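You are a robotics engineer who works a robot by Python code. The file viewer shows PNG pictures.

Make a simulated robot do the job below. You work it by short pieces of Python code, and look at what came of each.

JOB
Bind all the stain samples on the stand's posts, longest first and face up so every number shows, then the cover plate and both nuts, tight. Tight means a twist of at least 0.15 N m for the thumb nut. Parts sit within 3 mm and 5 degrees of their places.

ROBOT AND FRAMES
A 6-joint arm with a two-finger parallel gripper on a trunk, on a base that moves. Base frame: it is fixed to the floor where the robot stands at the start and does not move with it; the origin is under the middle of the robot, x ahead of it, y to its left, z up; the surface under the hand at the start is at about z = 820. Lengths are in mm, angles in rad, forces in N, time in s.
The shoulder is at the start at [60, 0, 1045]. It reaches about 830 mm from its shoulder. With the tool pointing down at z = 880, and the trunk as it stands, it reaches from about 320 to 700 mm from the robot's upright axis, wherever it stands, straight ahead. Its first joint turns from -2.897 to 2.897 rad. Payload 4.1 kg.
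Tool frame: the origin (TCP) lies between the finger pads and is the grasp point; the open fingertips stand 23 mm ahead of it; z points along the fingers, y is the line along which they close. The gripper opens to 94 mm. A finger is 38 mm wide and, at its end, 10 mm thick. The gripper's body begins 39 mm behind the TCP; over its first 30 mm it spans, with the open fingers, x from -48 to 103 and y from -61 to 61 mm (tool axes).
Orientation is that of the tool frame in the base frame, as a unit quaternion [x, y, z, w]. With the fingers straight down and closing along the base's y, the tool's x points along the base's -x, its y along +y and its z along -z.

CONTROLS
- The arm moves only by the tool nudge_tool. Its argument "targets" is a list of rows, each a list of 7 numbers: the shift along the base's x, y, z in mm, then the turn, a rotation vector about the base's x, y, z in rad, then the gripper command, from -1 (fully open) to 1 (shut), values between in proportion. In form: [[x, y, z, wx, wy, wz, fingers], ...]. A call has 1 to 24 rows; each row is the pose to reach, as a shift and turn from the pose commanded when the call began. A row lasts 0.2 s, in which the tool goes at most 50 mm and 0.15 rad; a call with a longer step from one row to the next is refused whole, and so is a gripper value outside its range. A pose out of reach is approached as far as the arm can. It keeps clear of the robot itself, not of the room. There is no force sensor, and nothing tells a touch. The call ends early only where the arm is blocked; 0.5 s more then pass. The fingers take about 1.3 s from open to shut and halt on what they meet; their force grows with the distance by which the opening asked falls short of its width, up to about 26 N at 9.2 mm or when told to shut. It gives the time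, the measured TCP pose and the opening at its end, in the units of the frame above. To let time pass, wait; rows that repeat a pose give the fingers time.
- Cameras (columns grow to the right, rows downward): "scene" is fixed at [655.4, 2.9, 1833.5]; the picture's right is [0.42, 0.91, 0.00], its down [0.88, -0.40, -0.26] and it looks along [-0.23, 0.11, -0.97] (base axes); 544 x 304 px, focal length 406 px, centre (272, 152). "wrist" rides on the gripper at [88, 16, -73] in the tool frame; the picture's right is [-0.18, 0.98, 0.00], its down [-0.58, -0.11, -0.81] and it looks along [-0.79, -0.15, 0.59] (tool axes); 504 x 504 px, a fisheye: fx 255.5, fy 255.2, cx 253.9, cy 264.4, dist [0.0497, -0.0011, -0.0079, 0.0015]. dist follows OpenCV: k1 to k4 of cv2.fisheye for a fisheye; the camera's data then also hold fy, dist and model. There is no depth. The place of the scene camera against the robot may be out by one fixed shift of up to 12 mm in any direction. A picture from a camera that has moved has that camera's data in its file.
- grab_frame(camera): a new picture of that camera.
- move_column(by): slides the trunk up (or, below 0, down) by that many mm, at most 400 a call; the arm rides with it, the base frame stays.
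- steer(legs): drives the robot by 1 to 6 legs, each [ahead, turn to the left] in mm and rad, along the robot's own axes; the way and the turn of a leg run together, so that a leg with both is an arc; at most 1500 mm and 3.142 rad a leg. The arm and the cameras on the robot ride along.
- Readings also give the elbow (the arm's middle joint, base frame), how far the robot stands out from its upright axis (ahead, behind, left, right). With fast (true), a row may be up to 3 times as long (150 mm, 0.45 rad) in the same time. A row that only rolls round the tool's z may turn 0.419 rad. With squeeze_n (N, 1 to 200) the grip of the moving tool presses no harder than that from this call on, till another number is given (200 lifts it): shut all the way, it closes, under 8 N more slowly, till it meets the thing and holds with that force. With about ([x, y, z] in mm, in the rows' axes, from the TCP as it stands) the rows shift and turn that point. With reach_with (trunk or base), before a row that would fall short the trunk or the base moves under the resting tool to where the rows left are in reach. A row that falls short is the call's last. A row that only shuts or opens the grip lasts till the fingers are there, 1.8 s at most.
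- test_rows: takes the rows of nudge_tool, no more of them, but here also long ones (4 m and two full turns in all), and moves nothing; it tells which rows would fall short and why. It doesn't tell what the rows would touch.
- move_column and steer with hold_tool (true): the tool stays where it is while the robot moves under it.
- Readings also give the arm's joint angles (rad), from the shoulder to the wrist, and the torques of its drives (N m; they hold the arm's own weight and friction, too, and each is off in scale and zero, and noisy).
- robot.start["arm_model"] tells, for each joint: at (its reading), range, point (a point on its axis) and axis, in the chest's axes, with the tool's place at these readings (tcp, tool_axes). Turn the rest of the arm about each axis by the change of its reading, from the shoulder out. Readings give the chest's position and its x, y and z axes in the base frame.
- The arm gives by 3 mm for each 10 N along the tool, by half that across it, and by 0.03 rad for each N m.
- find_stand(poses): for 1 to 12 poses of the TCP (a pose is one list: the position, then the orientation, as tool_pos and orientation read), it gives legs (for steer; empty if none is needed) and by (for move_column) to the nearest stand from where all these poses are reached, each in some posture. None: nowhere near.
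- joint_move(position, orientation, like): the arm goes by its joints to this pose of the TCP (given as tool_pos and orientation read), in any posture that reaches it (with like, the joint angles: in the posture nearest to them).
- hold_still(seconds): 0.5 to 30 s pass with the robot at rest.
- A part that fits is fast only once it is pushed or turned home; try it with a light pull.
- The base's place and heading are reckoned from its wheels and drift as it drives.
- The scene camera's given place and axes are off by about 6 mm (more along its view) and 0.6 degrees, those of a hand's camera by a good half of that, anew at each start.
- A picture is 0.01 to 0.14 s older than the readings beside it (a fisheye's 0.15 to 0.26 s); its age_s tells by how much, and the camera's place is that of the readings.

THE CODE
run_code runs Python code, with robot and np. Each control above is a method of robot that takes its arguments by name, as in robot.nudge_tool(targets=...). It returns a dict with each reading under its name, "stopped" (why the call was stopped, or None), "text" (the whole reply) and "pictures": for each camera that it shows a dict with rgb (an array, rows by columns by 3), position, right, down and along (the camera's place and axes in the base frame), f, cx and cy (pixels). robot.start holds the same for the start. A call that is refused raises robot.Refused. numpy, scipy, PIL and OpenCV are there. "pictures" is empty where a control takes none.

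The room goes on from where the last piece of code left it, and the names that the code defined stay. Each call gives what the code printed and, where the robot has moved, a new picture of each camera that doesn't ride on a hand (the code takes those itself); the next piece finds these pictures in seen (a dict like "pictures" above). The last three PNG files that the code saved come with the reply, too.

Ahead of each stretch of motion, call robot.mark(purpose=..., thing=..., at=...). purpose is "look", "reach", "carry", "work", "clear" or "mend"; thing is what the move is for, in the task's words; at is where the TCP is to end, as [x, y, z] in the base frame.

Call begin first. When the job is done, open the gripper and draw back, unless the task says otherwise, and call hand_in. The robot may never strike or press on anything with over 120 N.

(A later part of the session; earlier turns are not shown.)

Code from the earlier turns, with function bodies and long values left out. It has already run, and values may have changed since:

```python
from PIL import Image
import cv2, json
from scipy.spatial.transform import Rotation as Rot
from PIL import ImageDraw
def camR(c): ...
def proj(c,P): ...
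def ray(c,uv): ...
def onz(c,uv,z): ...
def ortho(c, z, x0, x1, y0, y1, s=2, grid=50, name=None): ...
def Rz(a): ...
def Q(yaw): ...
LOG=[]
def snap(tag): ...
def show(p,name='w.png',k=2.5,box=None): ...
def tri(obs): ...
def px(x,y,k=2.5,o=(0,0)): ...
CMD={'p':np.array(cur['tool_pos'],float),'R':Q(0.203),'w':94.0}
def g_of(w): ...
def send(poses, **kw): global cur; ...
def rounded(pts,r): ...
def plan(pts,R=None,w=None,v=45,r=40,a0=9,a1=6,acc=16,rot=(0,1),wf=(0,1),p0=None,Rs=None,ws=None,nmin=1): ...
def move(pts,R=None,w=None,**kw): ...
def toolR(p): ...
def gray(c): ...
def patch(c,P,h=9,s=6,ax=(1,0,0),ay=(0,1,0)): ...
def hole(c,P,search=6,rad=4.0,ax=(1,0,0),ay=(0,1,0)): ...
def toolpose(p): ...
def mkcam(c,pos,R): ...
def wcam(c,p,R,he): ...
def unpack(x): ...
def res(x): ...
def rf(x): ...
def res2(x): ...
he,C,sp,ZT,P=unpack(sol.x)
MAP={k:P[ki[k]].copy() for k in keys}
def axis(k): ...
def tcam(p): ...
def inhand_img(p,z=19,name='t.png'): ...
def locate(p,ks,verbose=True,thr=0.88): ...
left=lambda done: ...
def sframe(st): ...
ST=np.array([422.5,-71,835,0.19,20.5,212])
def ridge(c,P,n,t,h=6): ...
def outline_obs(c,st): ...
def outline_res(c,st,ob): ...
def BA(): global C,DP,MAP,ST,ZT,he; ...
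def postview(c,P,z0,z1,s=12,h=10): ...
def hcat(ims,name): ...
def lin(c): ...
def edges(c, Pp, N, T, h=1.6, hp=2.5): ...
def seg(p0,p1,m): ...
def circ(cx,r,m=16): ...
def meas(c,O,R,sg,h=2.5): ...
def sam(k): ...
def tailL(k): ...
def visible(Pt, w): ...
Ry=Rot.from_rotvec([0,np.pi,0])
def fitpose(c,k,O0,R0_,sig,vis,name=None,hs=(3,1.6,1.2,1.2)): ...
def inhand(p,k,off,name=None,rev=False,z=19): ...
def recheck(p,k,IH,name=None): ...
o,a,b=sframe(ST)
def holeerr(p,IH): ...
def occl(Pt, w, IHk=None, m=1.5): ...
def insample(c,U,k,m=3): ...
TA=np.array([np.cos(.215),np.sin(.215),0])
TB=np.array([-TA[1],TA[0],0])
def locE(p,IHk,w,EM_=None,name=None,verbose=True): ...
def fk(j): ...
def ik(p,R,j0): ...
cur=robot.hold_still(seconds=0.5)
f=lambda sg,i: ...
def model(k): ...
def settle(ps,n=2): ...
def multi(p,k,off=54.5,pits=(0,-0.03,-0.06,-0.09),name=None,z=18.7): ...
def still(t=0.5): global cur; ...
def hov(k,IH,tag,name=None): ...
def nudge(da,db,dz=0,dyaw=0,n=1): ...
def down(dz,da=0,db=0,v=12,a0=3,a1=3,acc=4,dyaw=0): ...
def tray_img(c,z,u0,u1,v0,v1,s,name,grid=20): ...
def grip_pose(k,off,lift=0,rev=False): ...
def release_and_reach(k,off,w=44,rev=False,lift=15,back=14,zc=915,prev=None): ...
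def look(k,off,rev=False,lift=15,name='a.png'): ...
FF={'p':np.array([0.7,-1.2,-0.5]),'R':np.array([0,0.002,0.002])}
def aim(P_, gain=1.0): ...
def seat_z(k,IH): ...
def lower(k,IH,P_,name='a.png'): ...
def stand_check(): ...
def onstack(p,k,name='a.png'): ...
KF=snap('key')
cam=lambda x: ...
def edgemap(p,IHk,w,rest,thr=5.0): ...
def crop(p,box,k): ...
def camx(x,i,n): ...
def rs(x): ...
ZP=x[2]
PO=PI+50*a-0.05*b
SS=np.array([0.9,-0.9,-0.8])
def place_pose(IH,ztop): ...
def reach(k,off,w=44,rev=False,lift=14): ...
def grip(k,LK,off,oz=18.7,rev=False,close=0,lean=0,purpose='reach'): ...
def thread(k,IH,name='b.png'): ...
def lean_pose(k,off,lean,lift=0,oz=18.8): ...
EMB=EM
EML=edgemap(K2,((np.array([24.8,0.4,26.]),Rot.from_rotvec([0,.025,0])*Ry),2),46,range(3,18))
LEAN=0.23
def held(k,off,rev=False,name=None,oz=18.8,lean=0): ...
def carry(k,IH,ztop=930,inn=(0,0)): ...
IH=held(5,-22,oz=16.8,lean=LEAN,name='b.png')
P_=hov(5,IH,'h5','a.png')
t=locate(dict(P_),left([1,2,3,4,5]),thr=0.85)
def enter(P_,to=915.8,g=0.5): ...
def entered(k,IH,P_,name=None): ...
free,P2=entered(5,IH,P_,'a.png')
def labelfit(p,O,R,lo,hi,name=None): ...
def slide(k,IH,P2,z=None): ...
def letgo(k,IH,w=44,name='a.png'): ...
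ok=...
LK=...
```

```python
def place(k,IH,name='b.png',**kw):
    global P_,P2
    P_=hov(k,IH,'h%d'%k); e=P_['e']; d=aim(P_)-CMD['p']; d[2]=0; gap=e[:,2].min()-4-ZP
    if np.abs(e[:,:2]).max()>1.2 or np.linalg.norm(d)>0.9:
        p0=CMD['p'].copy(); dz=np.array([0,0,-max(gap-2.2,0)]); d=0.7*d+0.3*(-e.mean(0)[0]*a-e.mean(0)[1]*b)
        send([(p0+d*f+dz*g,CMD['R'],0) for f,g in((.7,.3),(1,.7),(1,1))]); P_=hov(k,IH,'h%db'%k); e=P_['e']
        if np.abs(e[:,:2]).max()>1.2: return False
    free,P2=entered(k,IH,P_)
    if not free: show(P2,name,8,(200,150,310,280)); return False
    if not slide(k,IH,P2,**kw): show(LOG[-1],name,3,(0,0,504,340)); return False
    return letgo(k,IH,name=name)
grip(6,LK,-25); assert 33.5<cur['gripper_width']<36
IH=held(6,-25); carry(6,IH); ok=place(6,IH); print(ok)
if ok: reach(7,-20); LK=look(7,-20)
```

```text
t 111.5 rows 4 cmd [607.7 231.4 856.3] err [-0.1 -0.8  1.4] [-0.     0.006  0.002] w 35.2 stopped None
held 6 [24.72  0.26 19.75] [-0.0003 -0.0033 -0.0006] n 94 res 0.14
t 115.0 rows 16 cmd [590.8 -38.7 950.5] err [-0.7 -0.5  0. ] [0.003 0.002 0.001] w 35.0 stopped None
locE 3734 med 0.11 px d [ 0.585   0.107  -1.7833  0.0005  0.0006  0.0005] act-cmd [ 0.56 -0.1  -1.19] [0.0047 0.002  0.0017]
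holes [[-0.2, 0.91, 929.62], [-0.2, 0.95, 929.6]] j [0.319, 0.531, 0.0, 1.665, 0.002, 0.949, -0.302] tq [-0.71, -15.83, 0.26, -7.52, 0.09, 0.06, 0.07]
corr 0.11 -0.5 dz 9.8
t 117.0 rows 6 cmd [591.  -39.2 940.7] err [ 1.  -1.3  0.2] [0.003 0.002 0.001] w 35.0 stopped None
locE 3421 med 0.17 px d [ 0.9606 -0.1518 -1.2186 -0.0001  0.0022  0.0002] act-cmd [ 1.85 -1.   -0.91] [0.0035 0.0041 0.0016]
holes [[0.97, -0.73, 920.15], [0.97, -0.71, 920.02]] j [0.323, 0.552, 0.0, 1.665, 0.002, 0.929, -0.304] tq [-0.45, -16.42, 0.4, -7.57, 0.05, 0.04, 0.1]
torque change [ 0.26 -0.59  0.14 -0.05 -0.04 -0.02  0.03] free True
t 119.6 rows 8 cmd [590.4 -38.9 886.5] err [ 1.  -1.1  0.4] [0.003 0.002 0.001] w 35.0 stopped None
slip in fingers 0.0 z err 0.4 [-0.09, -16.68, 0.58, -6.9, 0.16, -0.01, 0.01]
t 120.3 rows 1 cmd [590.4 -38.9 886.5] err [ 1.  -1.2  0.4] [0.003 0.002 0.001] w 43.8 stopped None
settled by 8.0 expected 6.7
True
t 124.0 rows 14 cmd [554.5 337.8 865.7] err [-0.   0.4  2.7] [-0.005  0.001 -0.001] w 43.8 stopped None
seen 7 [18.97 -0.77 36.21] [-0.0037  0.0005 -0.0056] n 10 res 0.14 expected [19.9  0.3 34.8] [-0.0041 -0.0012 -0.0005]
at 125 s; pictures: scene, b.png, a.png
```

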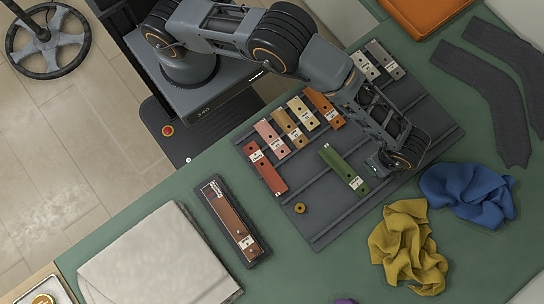

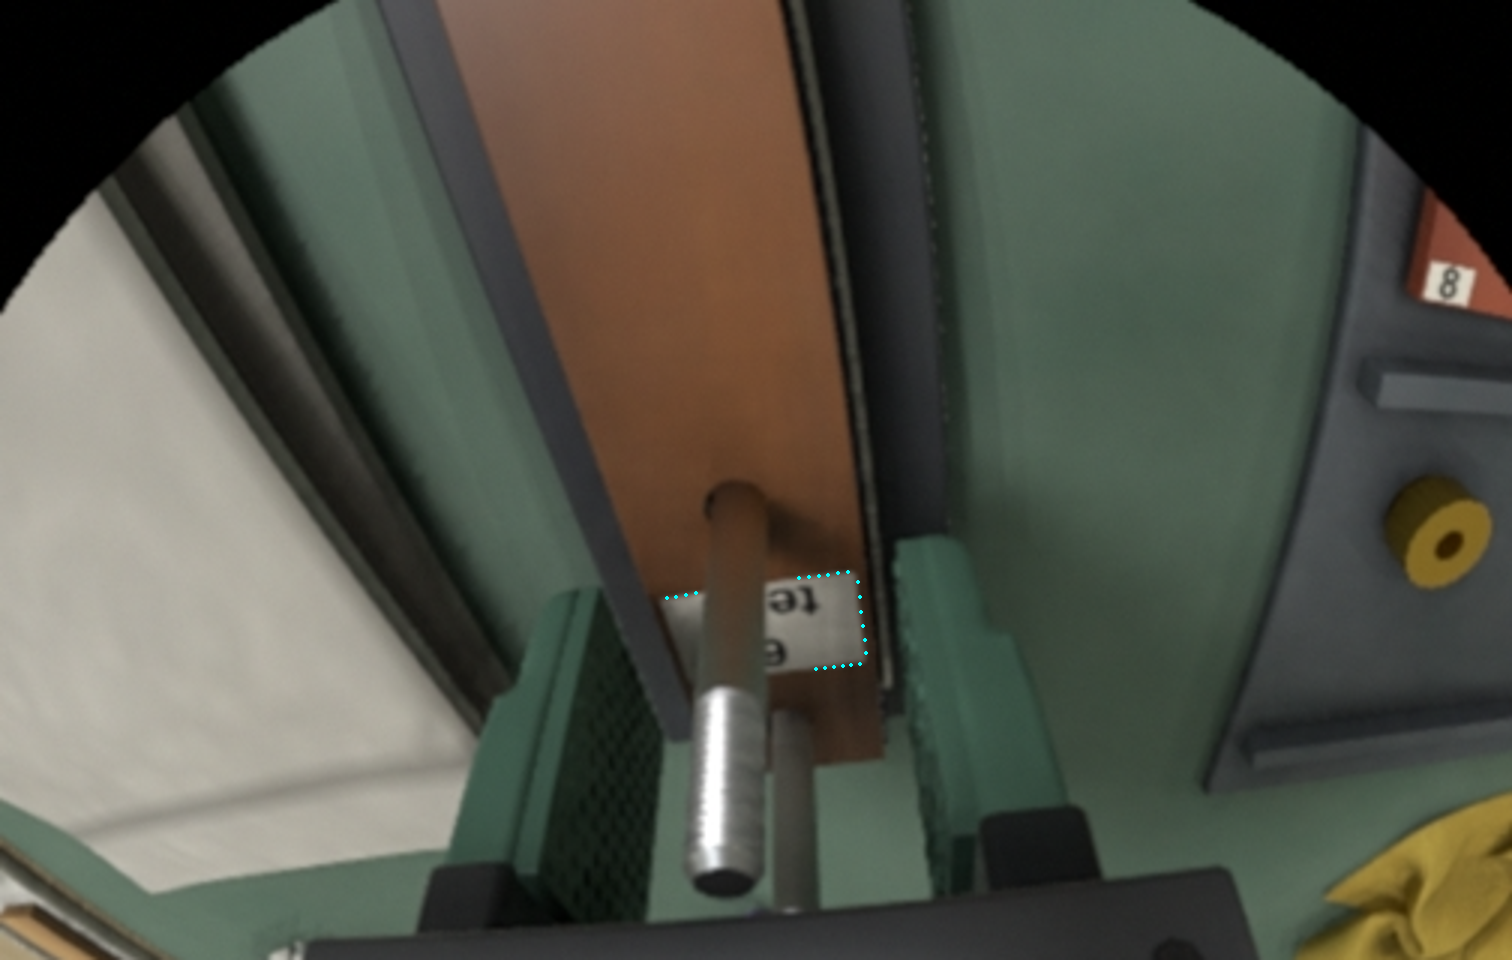

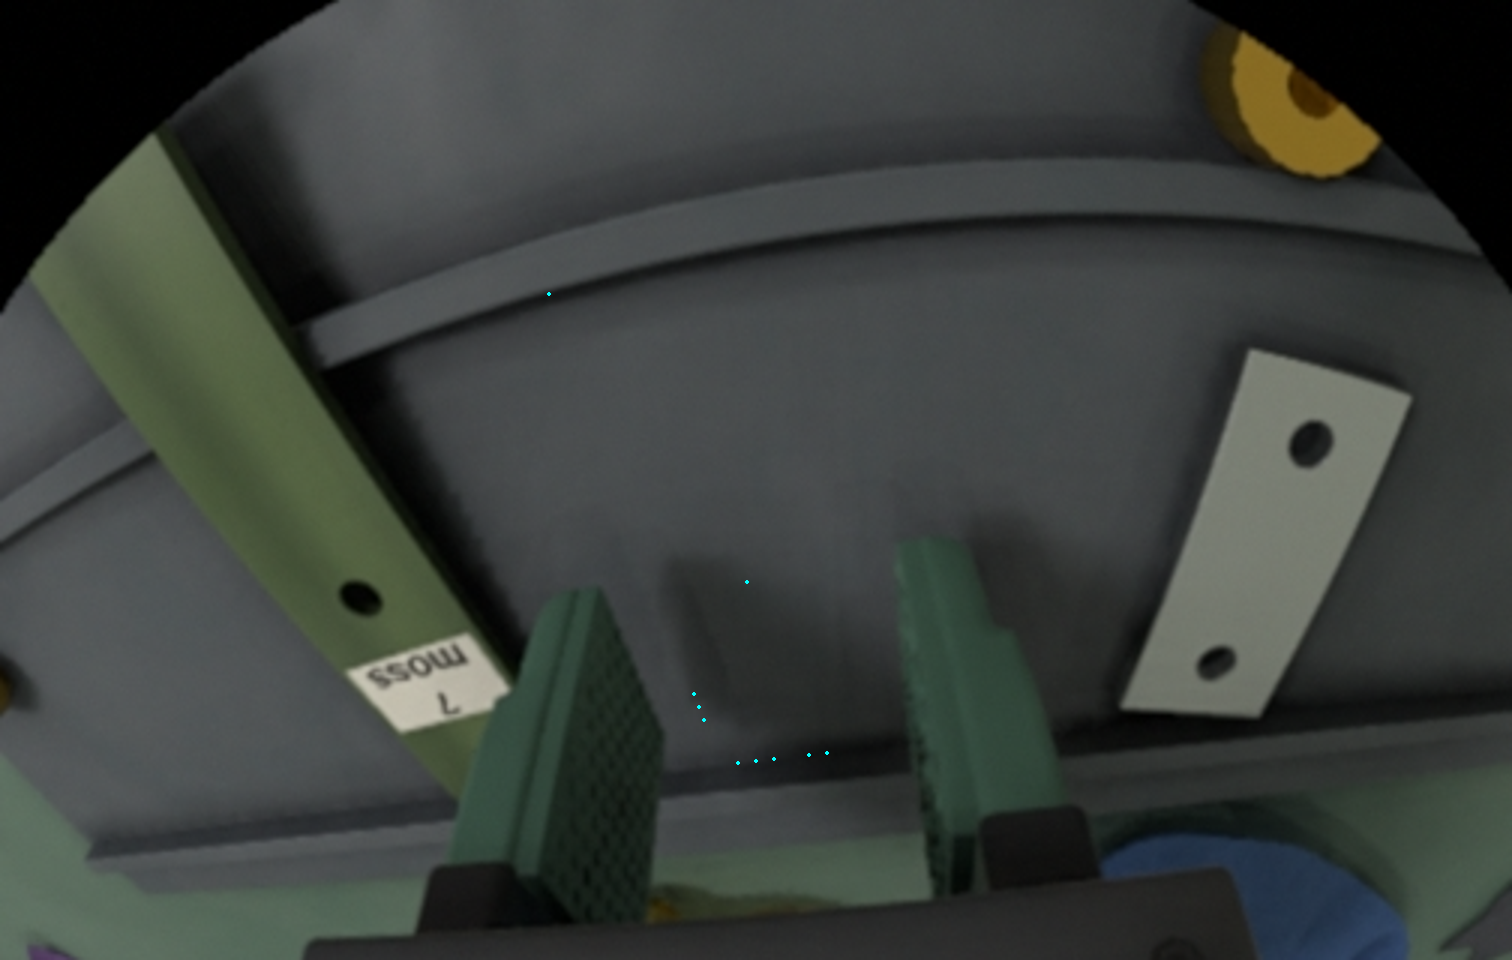

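```python
def scene():
    c=dict(C['S']); c.pop('_lin',None); c['rgb']=robot.grab_frame(camera='scene')['pictures']['scene']['rgb']; return c
def survey(ks,c=None):
    c=scene() if c is None else c; out={}
    for k in ks:
        r=[]
        for i in((0,1) if not isinstance(k,str) else (0,)):
            Pn,sc,d=hole(c,MAP[(k,i)],5); r.append((np.round((Pn-MAP[(k,i)])[:2],1).tolist(),round(sc,2)))
        out[k]=r
    return out
c=scene(); tray_img(c,836,320,700,-60,470,3,'b.png')
for k,r in survey(list(range(7,18))+['nA','nB'],c).items(): print(k,r)
p=LOG[-1]; p0,R_=toolpose(p); cw=wcam(p,p0,R_,he)
h=onz(cw,px(361,598,3),834.7); print(h,h@TA,h@TB)
for i in(0,1):
    Pn,sc,d=hole(c,MAP[(7,i)]+(h-MAP[(7,0)]),8); print(Pn,sc,Pn@TA,Pn@TB)
stand_check()
```

```text
7 [([4.9, 4.4], 0.36), ([-6.5, 1.8], 0.19)]
8 [([-0.2, 0.3], 0.98), ([-0.1, 0.2], 0.97)]
9 [([6.1, 6.0], 0.45), ([-4.0, 6.3], 0.41)]
10 [([-0.1, -0.1], 0.98), ([0.0, 0.3], 0.95)]
11 [([-0.3, 0.3], 0.94), ([0.1, -0.5], 0.94)]
12 [([-0.2, 0.3], 0.97), ([-0.2, -0.3], 0.97)]
13 [([0.0, 0.1], 0.98), ([0.2, 0.2], 0.98)]
14 [([-0.6, -9.8], 0.07), ([9.0, 3.9], 0.5)]
15 [([-0.1, -0.1], 0.98), ([0.0, -0.1], 0.98)]
16 [([0.3, 0.2], 0.97), ([0.0, -0.0], 0.96)]
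17 [([-5.9, 6.2], 0.44), ([-2.4, 6.7], 0.39)]
nA [([9.0, -7.3], 0.35)]
nB [([-0.0, -0.0], 0.98)]
[550.20843943 260.96635592 834.7       ] 593.2171581265426 137.57241383614758
[550.19717647 260.5623255  834.7       ] 0.9471372961997986 593.1199556305348 137.18008857803179
[597.07822122 275.87224851 830.43949031] 0.9119521975517273 642.187962383123 142.13557161584146
stand shift a,b -0.27 -0.08 0.938
at 125 s; pictures: b.png
```

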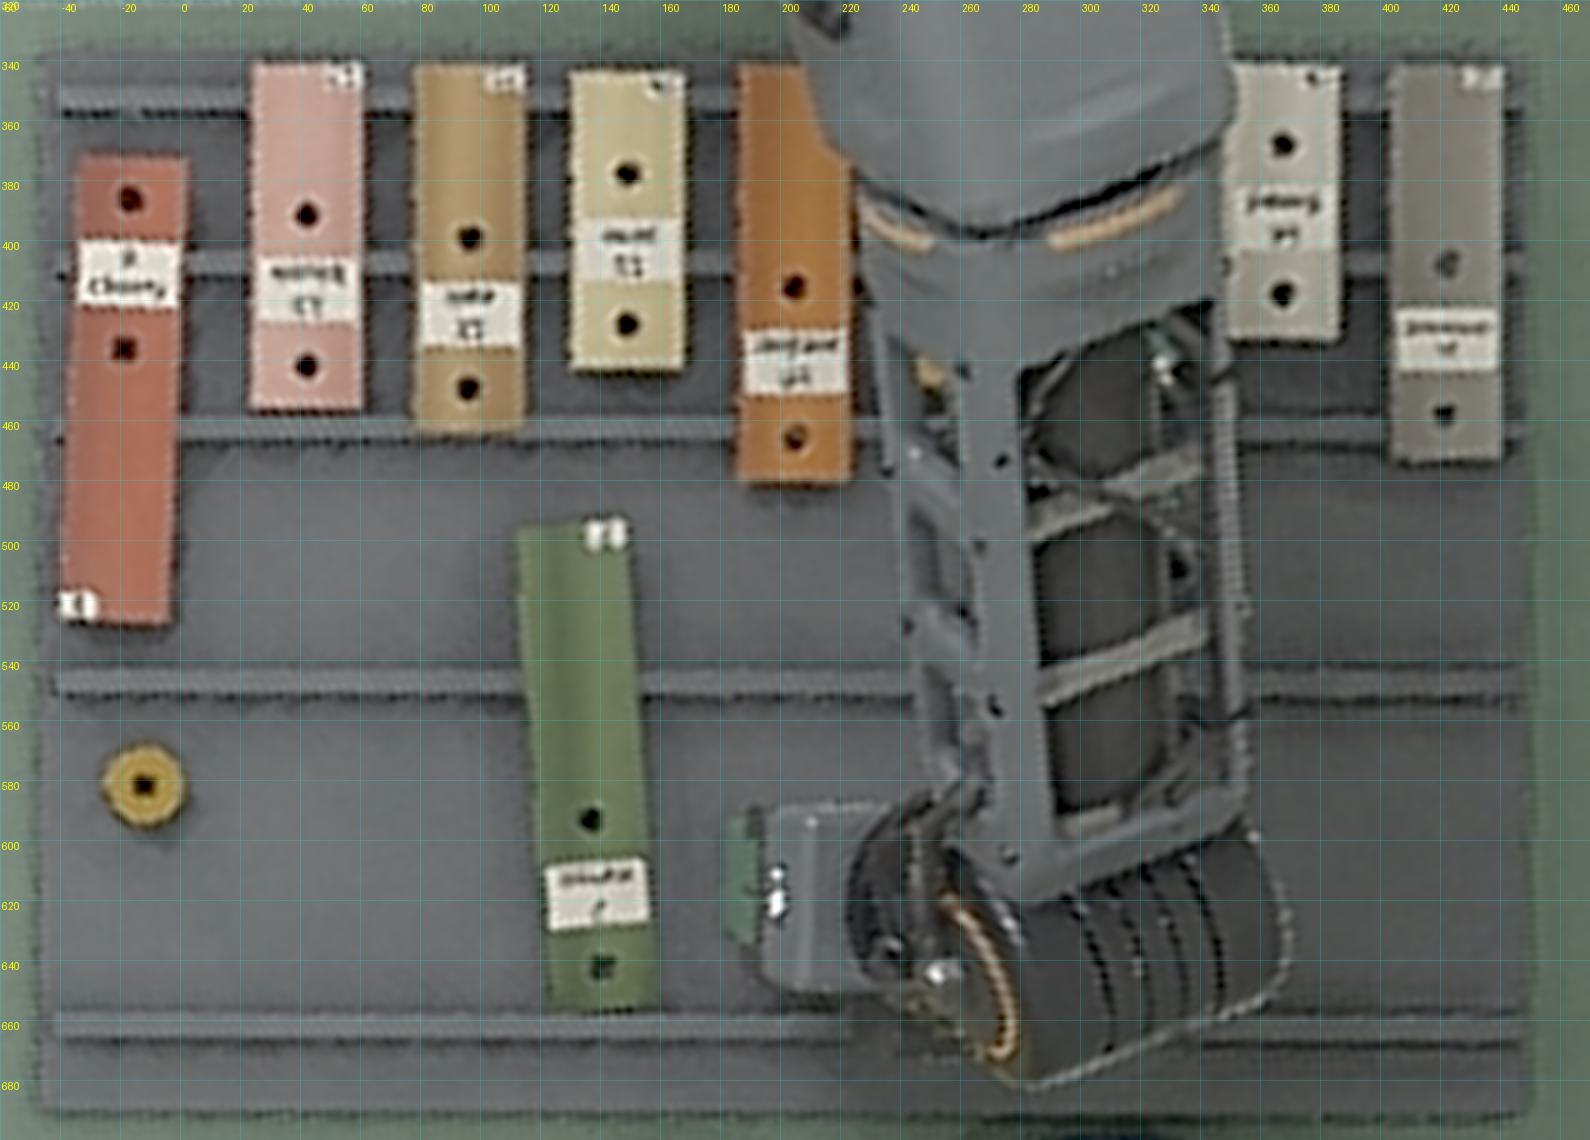

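```python
MAP[(7,0)]=np.array([550.2,260.7,834.7]); d=np.array([597.08-550.2,275.87-260.56,0]); d*=49.82/np.linalg.norm(d); MAP[(7,1)]=MAP[(7,0)]+d+[0,0,-4.2]
pg,Rg=grip_pose(7,-24,13); pg=pg-[0.3,0.3,0.8]; p=CMD['p'].copy()
robot.mark(purpose='reach',thing='stain sample 7',at=pg.tolist())
move([0.5*(p+pg)+[0,0,20],pg],Rg,r=40,v=30,a0=8,a1=4,acc=10)
LK=look(7,-24)
```

```text
t 126.1 rows 6 cmd [575.2 268.7 863.6] err [-0.1 -1.3  0.6] [0.001 0.001 0.002] w 43.8 stopped None
seen 7 [23.55  2.23 30.48] [-0.0007  0.0006  0.0076] n 108 res 0.13 expected [23.1  2.  31. ] [ 0.0008 -0.0016  0.0016]
at 127 s; pictures: scene, a.png
```

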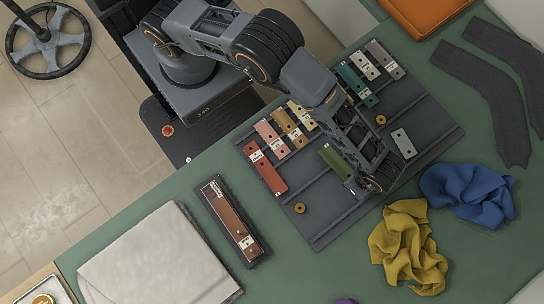

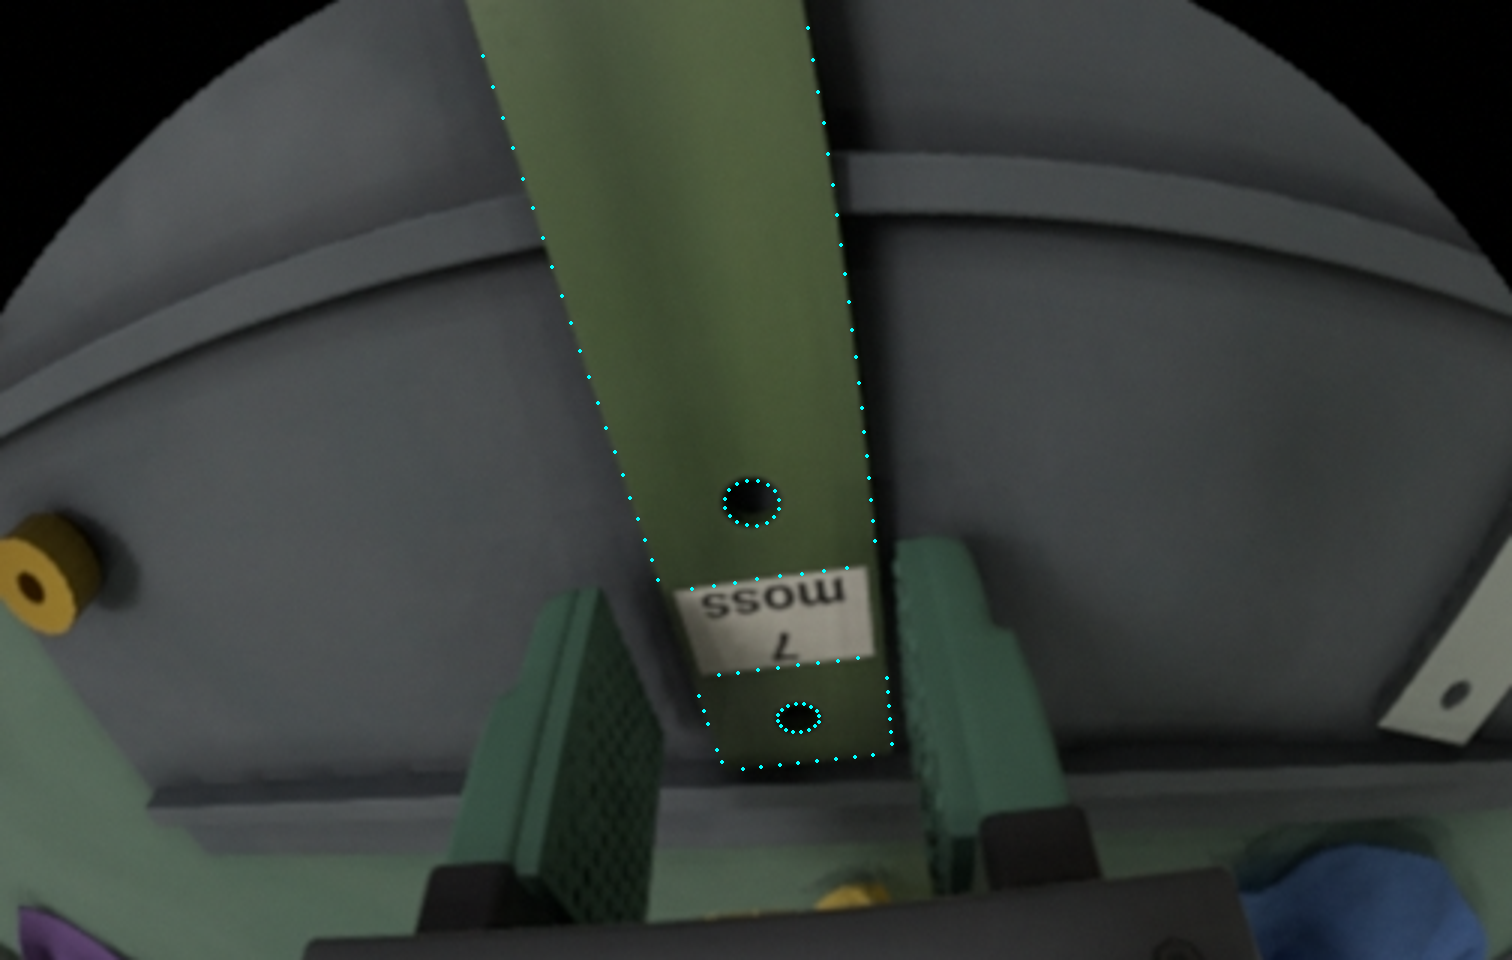

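```python
grip(7,LK,-24,oz=18.9); assert 33.5<cur['gripper_width']<36
IH=held(7,-24); carry(7,IH); ok=place(7,IH); print(ok)
def unmoved(k):
    r=survey([k])[k]; print('survey',k,r); return all(sc>0.85 and np.hypot(*d)<1.5 for d,sc in r)
if ok and unmoved(8): reach(8,-25,rev=True); LK=look(8,-25,rev=True)
```

```text
t 128.4 rows 4 cmd [573.8 269.5 851.9] err [ 0.5 -0.8 -0.6] [-0.001  0.003 -0.001] w 34.7 stopped None
held 7 [23.76  0.33 18.36] [-0.0052 -0.0001  0.0031] n 95 res 0.13
t 131.8 rows 16 cmd [589.7 -38.9 949.2] err [ 0.8 -1.4  0.7] [ 0.001 -0.001  0.003] w 34.7 stopped None
locE 3676 med 0.12 px d [ 0.1117 -0.9284 -1.634  -0.0005  0.0009  0.0003] act-cmd [ 0.82 -1.64 -1.12] [0.0003 0.0001 0.0034]
holes [[-0.2, -0.79, 929.66], [-0.2, -0.67, 929.7]] j [0.323, 0.529, 0.0, 1.674, 0.0, 0.937, -0.307] tq [-0.76, -15.82, 0.57, -7.35, 0.11, 0.08, 0.04]
corr 0.09 0.37 dz 9.9
t 133.8 rows 6 cmd [589.8 -38.5 939.3] err [0.9 0.1 1.5] [ 0.001 -0.001  0.003] w 34.7 stopped None
locE 3455 med 0.21 px d [ 0.3546 -0.7447 -1.7521 -0.0012  0.0034  0.0008] act-cmd [ 1.29 -0.95 -0.55] [-0.0007  0.0019  0.0035]
holes [[0.45, 0.16, 920.4], [0.45, 0.29, 920.34]] j [0.319, 0.545, 0.0, 1.679, 0.0, 0.915, -0.305] tq [-0.81, -15.75, 0.19, -7.46, 0.08, 0.03, 0.03]
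torque change [-0.05  0.07 -0.38 -0.11 -0.03 -0.05 -0.01] free True
t 136.3 rows 8 cmd [589.6 -38.6 886.5] err [ 0.6 -1.4  0.7] [-0.001  0.001  0.003] w 34.7 stopped None
slip in fingers 0.0 z err 0.7 [-0.75, -16.32, 0.5, -7.63, 0.13, -0.16, 0.05]
t 137.0 rows 1 cmd [589.6 -38.6 886.5] err [ 0.8 -1.3  0.7] [-0.001  0.001  0.003] w 43.9 stopped None
settled by 5.5 expected 4.0
True
survey 8 [([-0.2, 0.2], 0.98), ([-0.1, 0.1], 0.97)]
t 140.1 rows 11 cmd [405.4  69.9 870.8] err [1.5 0.8 0.6] [-0.     0.002 -0.001] w 43.9 stopped None
seen 8 [-23.14   1.64  32.44] [ 0.0011  0.0007 -0.0001] n 111 res 0.17 expected [-24.    0.8  34. ] [ 0.0019 -0.0001 -0.0017]
at 141 s; pictures: scene, b.png, a.png
```

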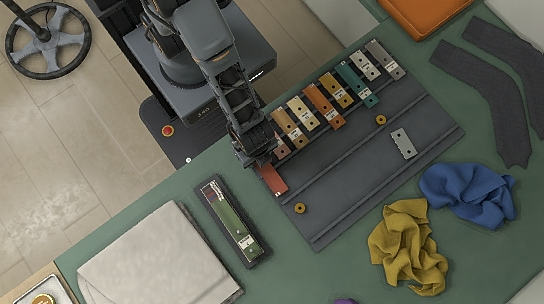

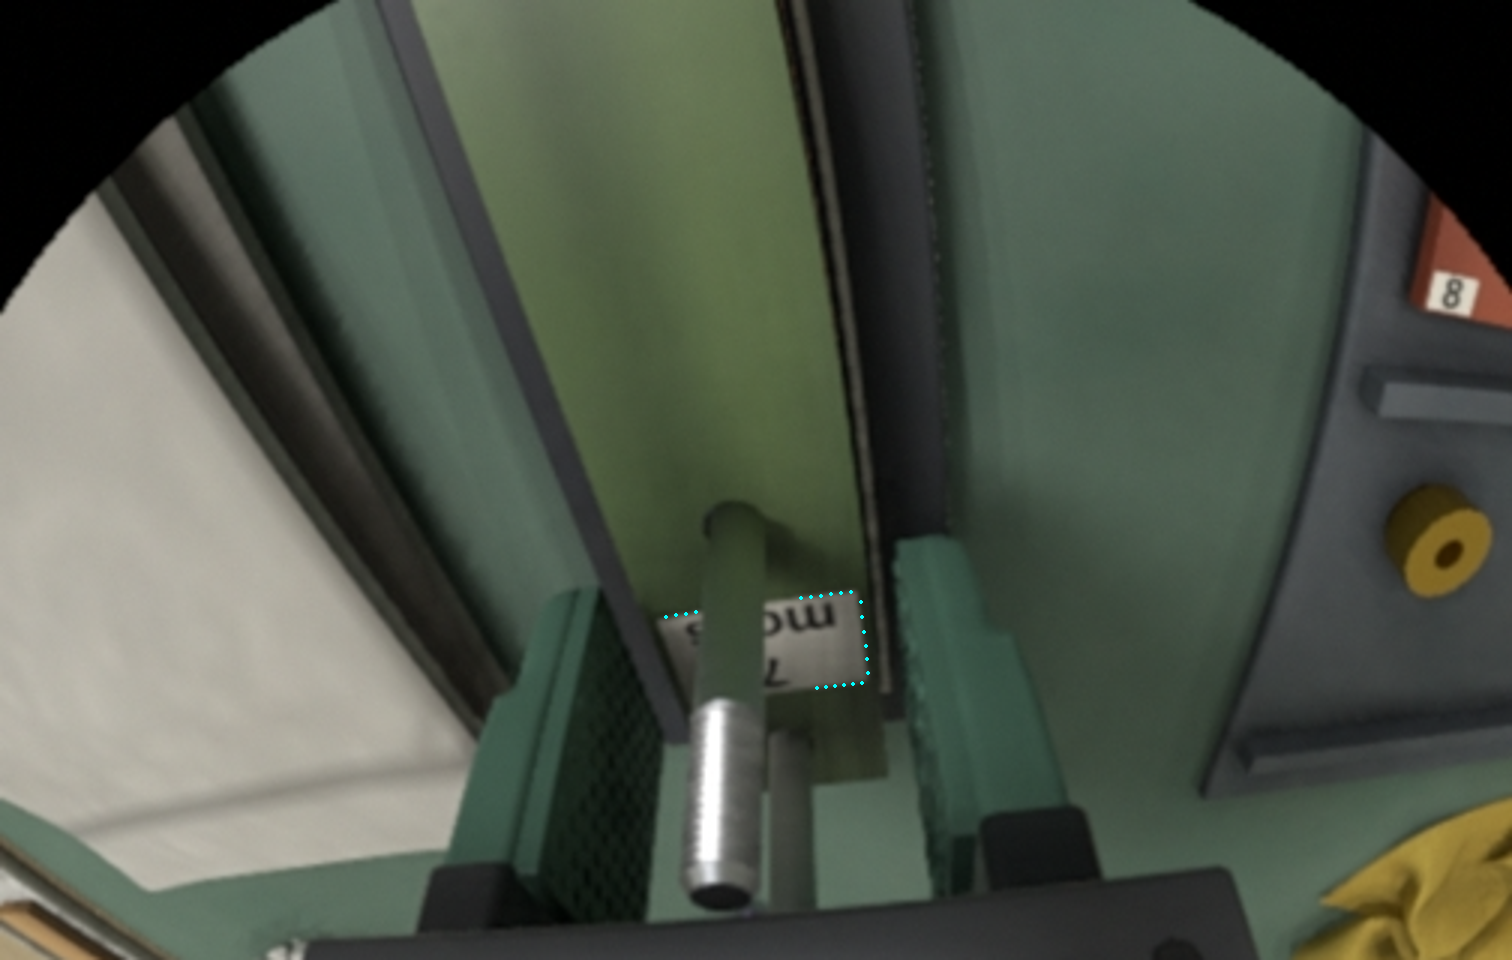

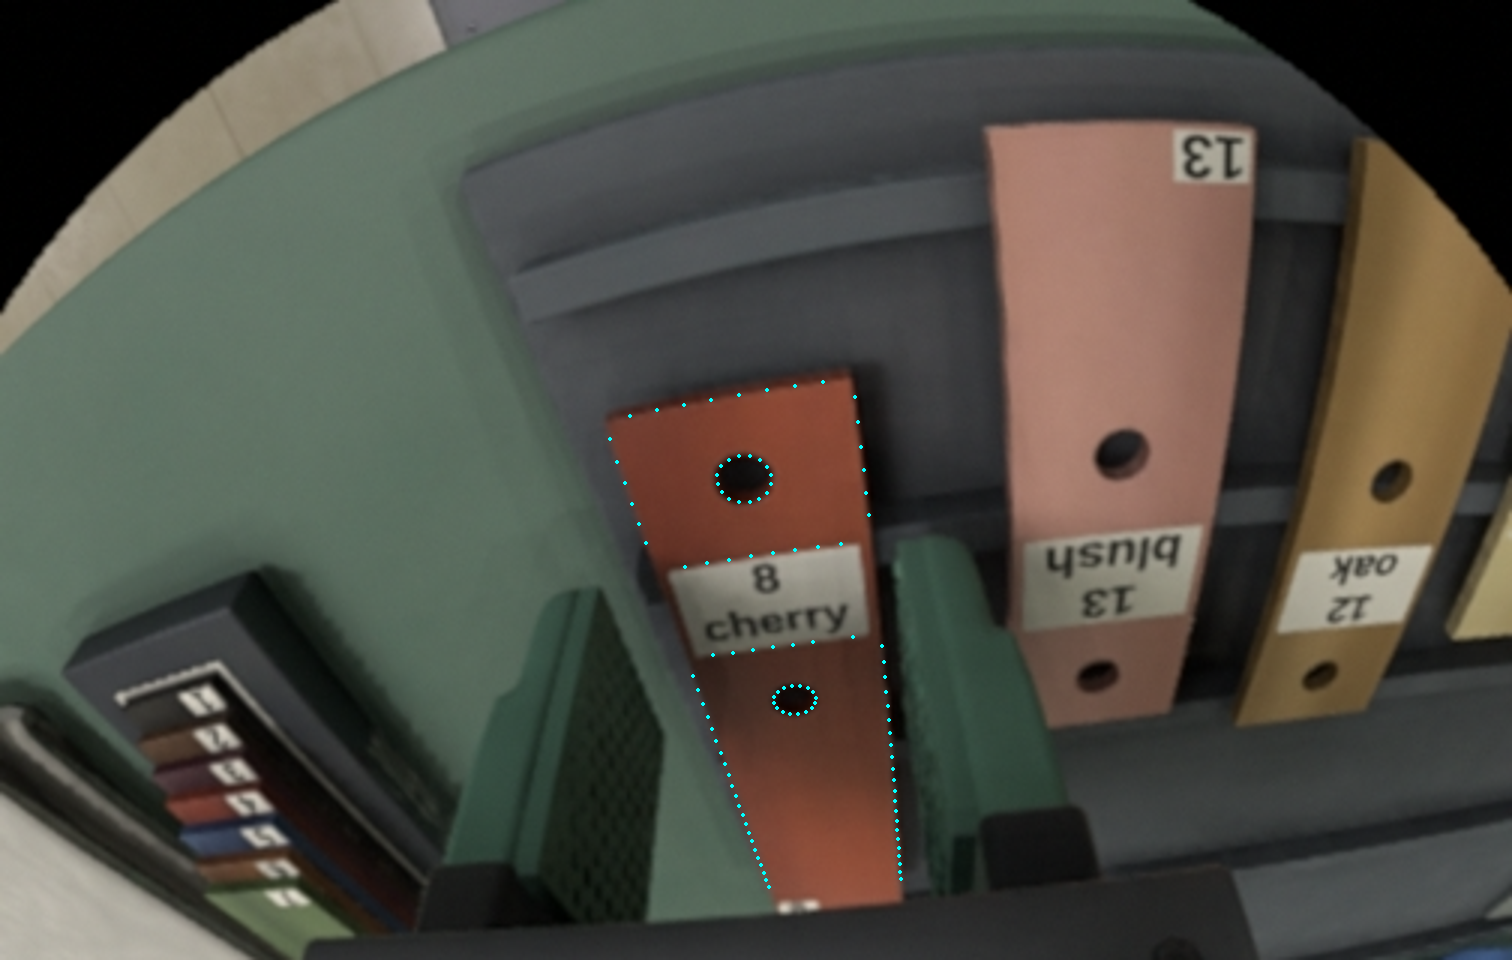

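```python
print('far corner in KF',[((q-PO)@a,(q-PO)@b) for q in [onz(KF['cam'],px(797,318,12,(220,150)),ST[2])]])
grip(8,LK,-25,rev=True); assert 33.5<cur['gripper_width']<36
IH=held(8,-25,rev=True)
pt,Rt=place_pose(IH,931); pt=pt-SS; p=CMD['p'].copy(); Rs=CMD['R']
ps=plan([(p[0],p[1],pt[2]+22),pt+[0,0,26],pt+[0,0,10]],r=[70,14],a0=8,a1=7,acc=8,v=20)
n=len(ps); rest=Rz(-np.pi)*Rs; dR=(Rt*rest.inv()).as_rotvec(); print(n,dR)
f=np.clip((np.arange(1,n+1)-3)/(n-4),0,1); f=0.5*f+0.5*(f*f*(3-2*f))
ps=[(q,Rot.from_rotvec(dR*x_)*Rz(-np.pi*x_)*Rs,0) for (q,_,_),x_ in zip(ps,f)]+[(pt+[0,0,z],Rt,0) for z in(6,3,1.2,0)]
rows=[[*(q-CMD['p']),*(R*CMD['R'].inv()).as_rotvec(),1] for q,R,w in ps]
print(len(ps),np.diff(f).max()*np.pi,robot.test_rows(targets=[[float(v) for v in r] for r in rows])['text'],ik(pt,Rt,[.3,.5,0,1.7,0,.9,2.8]).round(2))
PS8=ps
```

```text
far corner in KF [(np.float64(15.125845361200211), np.float64(19.613172721649427))]
t 142.4 rows 4 cmd [404.   71.  857.5] err [ 0.1  0.3 -0.4] [ 0.002 -0.    -0.002] w 35.2 stopped None
held 8 [-26.48   0.25  18.72] [-0.0011  0.0009  0.0006] n 76 res 0.17
18 [-0.00025096  0.00139643  0.01196484]
22 0.2793544487885968 every row is in reach [ 0.32  0.53  0.    1.66 -0.    0.95  2.85]
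at 142 s; pictures: scene
```

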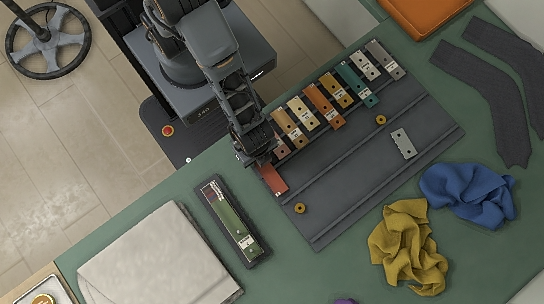

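```python
robot.mark(purpose='carry',thing='stain sample 8',at=PS8[-1][0].tolist())
send(PS8,fast=True); still(); P_=snap('h8'); print(cur['joint angles'],cur['joint torques']); show(P_,'a.png',3,(0,0,504,340))
locate(P_,[k for k in MAP if k[0] in('nB',12,13,15,10)],thr=0.8); print([k for k,u in P_['obs']]); print(holeerr(P_,IH))
```

```text
t 147.1 rows 22 cmd [592.3 -37.8 950.5] err [ 0.1 -1.4 -0.3] [ 0.    -0.001  0.002] w 35.0 stopped None
[0.319, 0.534, 0.0, 1.66, -0.002, 0.944, 2.84] [-0.8, -15.93, 0.24, -7.76, 0.06, 0.05, 0.04]
locate h8 9 pts rms 0.11 px d [ 0.5529  0.4407 -0.5012  0.0002 -0.0011 -0.0001] act-cmd [ 0.96 -1.99 -0.6 ] [-0.0006 -0.0025  0.0024]
[('nB', 0), (10, 0), (10, 1), (12, 0), (12, 1), (13, 0), (13, 1), (15, 0), (15, 1)]
[[ -0.1   -1.17 931.14]
 [ -0.1   -1.05 931.26]]
at 148 s; pictures: scene, a.png
```

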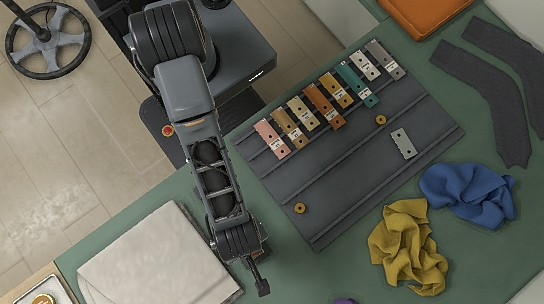

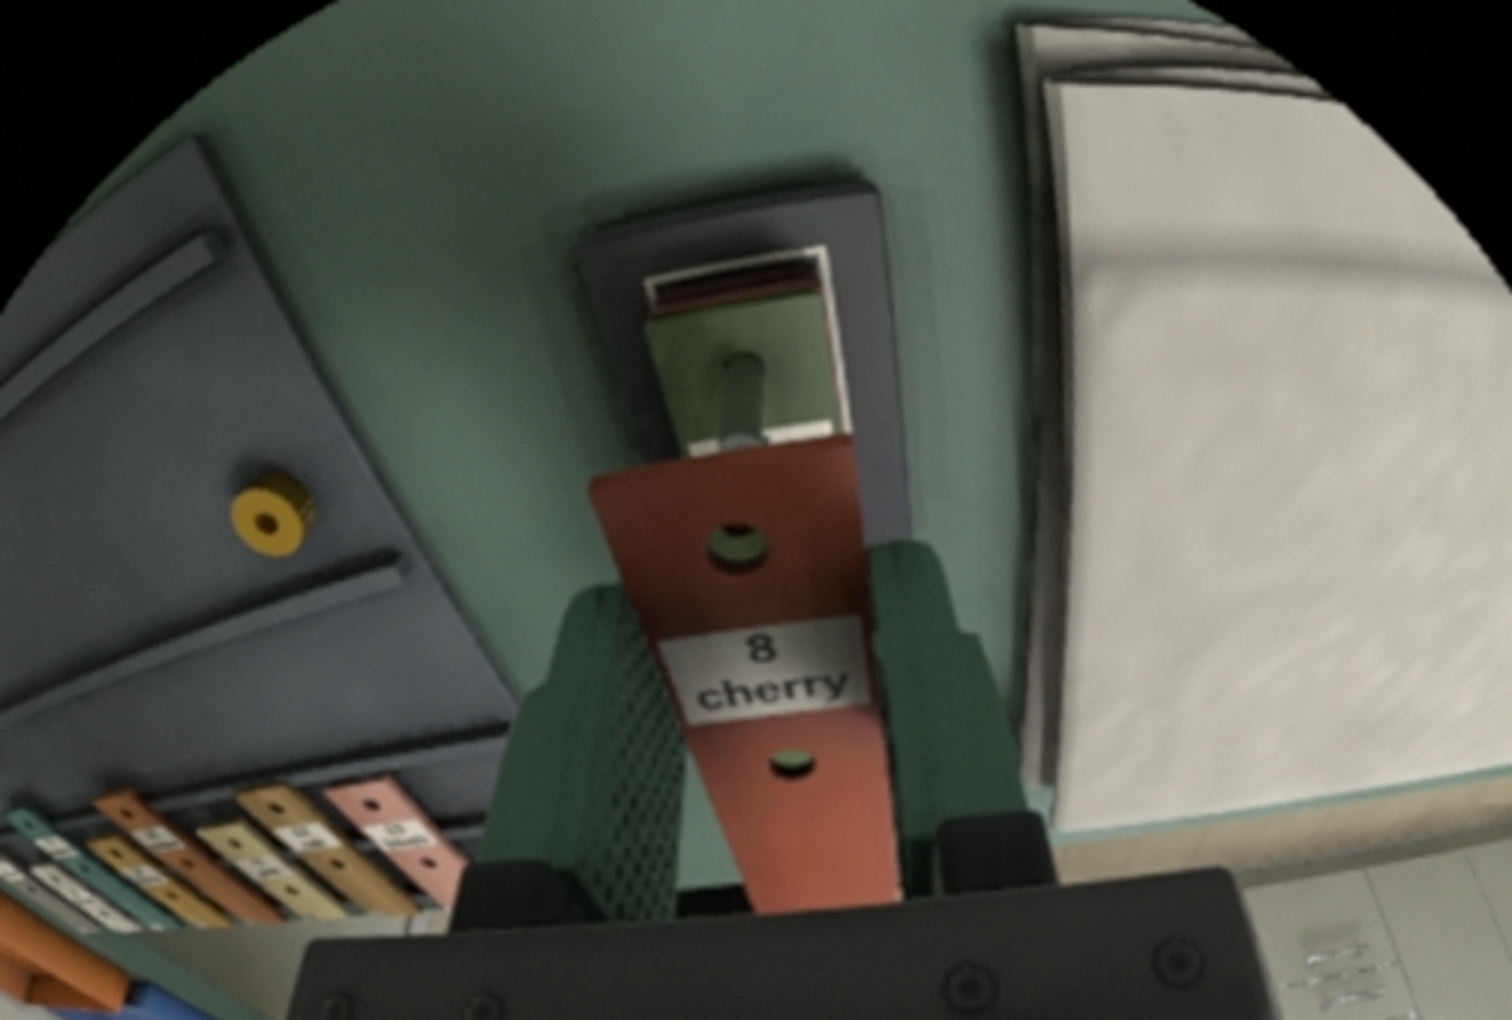

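```python
c=P_['cam']; ab=lambda q:(round(float((q-PO)@a),2),round(float((q-PO)@b),2))
for v in(-10,0,10):
    r=ridge(c,PO+16*a+v*b,a,b,3.5); 
    s_=np.arange(12,21,.1); G=PO+s_[:,None]*a+v*b; uv=proj(c,G).astype(np.float32); g=cv2.remap(gray(c),uv[None,:,0],uv[None,:,1],cv2.INTER_CUBIC)[0]; w=np.clip(g-0.6*g.max(),0,None); print('far line',v,((w*s_).sum()/w.sum()).round(2))
for u in(10,0,-20):
    s_=np.arange(-25,-16,.1); G=PO+u*a+s_[:,None]*b; uv=proj(c,G).astype(np.float32); g=cv2.remap(gray(c),uv[None,:,0],uv[None,:,1],cv2.INTER_CUBIC)[0]; w=np.clip(g-0.6*g.max(),0,None); print('side line',u,((w*s_).sum()/w.sum()).round(2))
ims=[]
for z in(836.1,864.1):
    im,X,Y=patch(c,[PO[0],PO[1],z],36,10,a,b); I=Image.fromarray((255*(np.clip(im,0,255)/255)**.6).astype(np.uint8)); d=ImageDraw.Draw(I)
    d.ellipse([360-40,360-40,360+40,360+40],outline='red')
    d.rectangle([160,0,560,520] if z<840 else [180,0,540,500],outline='red'); ims.append(I)
hcat(ims,'a.png')
```

```text
far line -10 15.94
far line 0 15.86
far line 10 15.82
side line 10 -20.8
side line 0 -20.72
side line -20 -20.56
at 148 s; pictures: a.png
```

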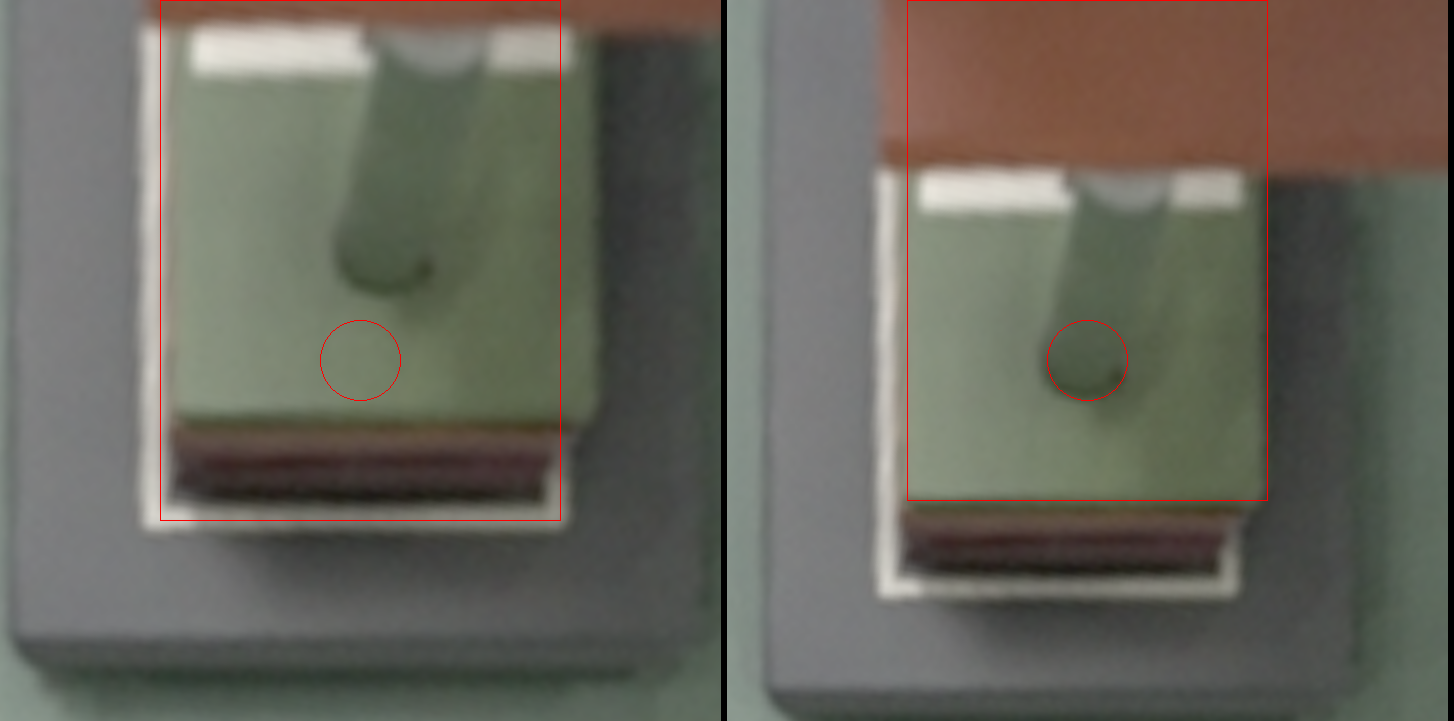

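```python
P_['pa']=P_['pa']+0.6*b; P_['e']=holeerr(P_,IH); tq0=np.array(cur['joint torques'])
send(enter(P_)); still(); P2=snap('in8'); locate(P2,[k for k in MAP if k[0] in('nB',12,13,15,10)],thr=0.8); P2['pa']=P2['pa']+0.6*b; P2['e']=holeerr(P2,IH); print(P2['e'],(np.array(cur['joint torques'])-tq0).round(2)); show(P2,'a.png',8,(200,150,310,280))
```

```text
corr 0.03 0.27 dz 11.4
t 149.3 rows 6 cmd [592.3 -37.6 939.1] err [ 1.7 -1.8  0.4] [ 0.    -0.001  0.002] w 35.0 stopped None
locate in8 8 pts rms 0.06 px d [-0.2749  0.164   0.0836  0.0009 -0.0003  0.0002] act-cmd [ 1.5  -2.31  0.35] [-0.0005 -0.001   0.002 ]
[[  0.38  -0.69 920.73]
 [  0.38  -0.59 920.77]] [ 0.14 -0.14  0.01 -0.63  0.08 -0.55  0.02]
at 150 s; pictures: scene, a.png
```

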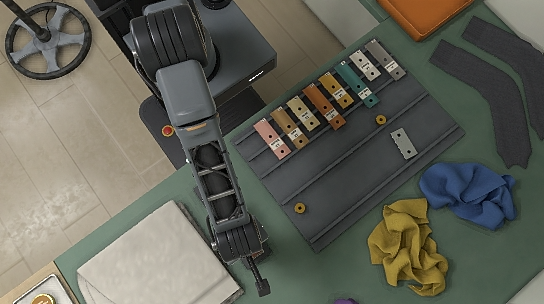

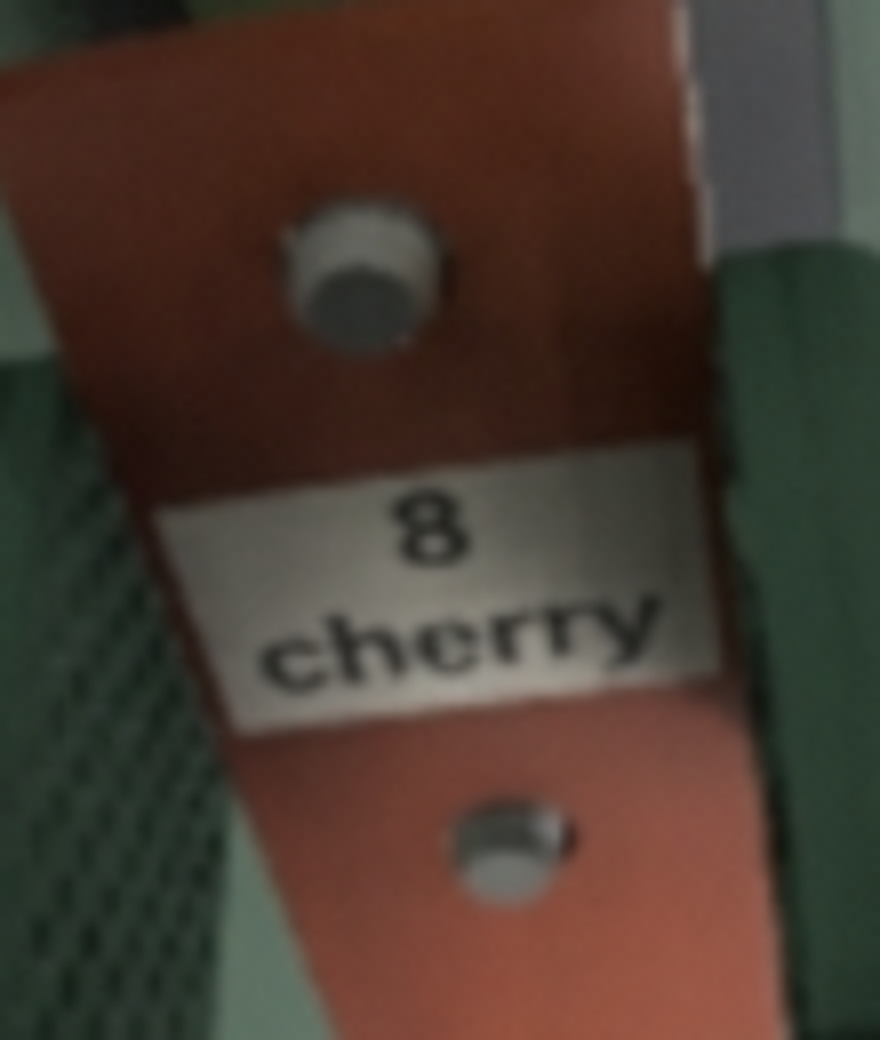

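```python
def send(poses,**kw):
    global cur
    rows=[]; prev=np.zeros(3)
    for p,R,w in poses:
        rv=(R*CMD['R'].inv()).as_rotvec(); n=np.linalg.norm(rv)
        if n>1:
            alt=rv*(1-2*np.pi/n)
            if np.linalg.norm(alt-prev)<np.linalg.norm(rv-prev): rv=alt
        prev=rv; rows.append([float(v) for v in [*(np.array(p)-CMD['p']),*rv,g_of(w)]])
    cur=robot.nudge_tool(targets=rows,**kw)
    CMD['p']=np.array(poses[-1][0],float);CMD['R']=poses[-1][1];CMD['w']=poses[-1][2]
    e=(Rot.from_quat(cur['orientation'])*CMD['R'].inv()).as_rotvec()
    print('t %.1f rows %d cmd %s err %s %s w %.1f stopped %s'%(cur['clock'],len(rows),np.round(CMD['p'],1),np.round(np.array(cur['tool_pos'])-CMD['p'],1),np.round(e,3),cur['gripper_width'],cur['stopped']))
    if cur['stopped']: print(cur['text'])
    return cur
P2['e'][:,0]=1.6
ok=slide(8,IH,P2)
if ok: ok=letgo(8,IH,name='b.png')
print(ok)
if ok and unmoved(9):
    p=CMD['p'].copy(); Rs=CMD['R']; pg,Rg=grip_pose(9,-25,14); pg=pg-[0.8,0.3,0.6]
    ps=plan([(p[0],p[1],985),pg+[0,0,70],pg],r=[28,50],a0=10,a1=4,acc=10,v=36); n=len(ps)
    dR=(Rg*(Rz(np.pi)*Rs).inv()).as_rotvec(); i0=[i for i,q in enumerate(ps) if q[0][2]>950][0]
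    f=np.clip((np.arange(n)-i0)/(n-3-i0),0,1); f=0.5*f+0.5*(f*f*(3-2*f)); print(n,i0,np.diff(f).max()*np.pi)
    robot.mark(purpose='reach',thing='stain sample 9',at=pg.tolist())
    send([(q,Rot.from_rotvec(dR*x_)*Rz(np.pi*x_)*Rs,44) for (q,_,_),x_ in zip(ps,f)],fast=True); LK=look(9,-25); print(cur['joint angles'])
```

```text
t 151.6 rows 8 cmd [591.5 -37.4 888.5] err [ 1.2 -1.   1.4] [-0.002 -0.003  0.002] w 35.0 stopped None
slip in fingers -4.0 z err 1.4 [-0.35, -16.5, 0.19, -7.46, 0.18, 0.02, 0.03]
False
at 152 s; pictures: scene
```

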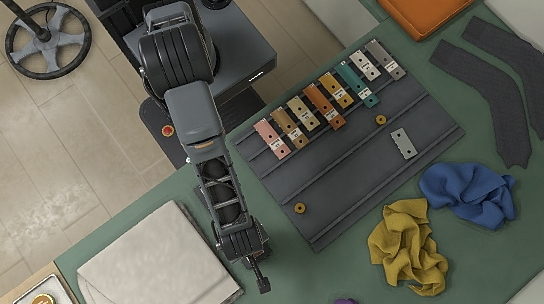

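```python
p=snap('low8b'); print(labelfit(p,IH[0],IH[1],-8,4,'a.png'))
```

```text
-4.0
at 152 s; pictures: a.png
```

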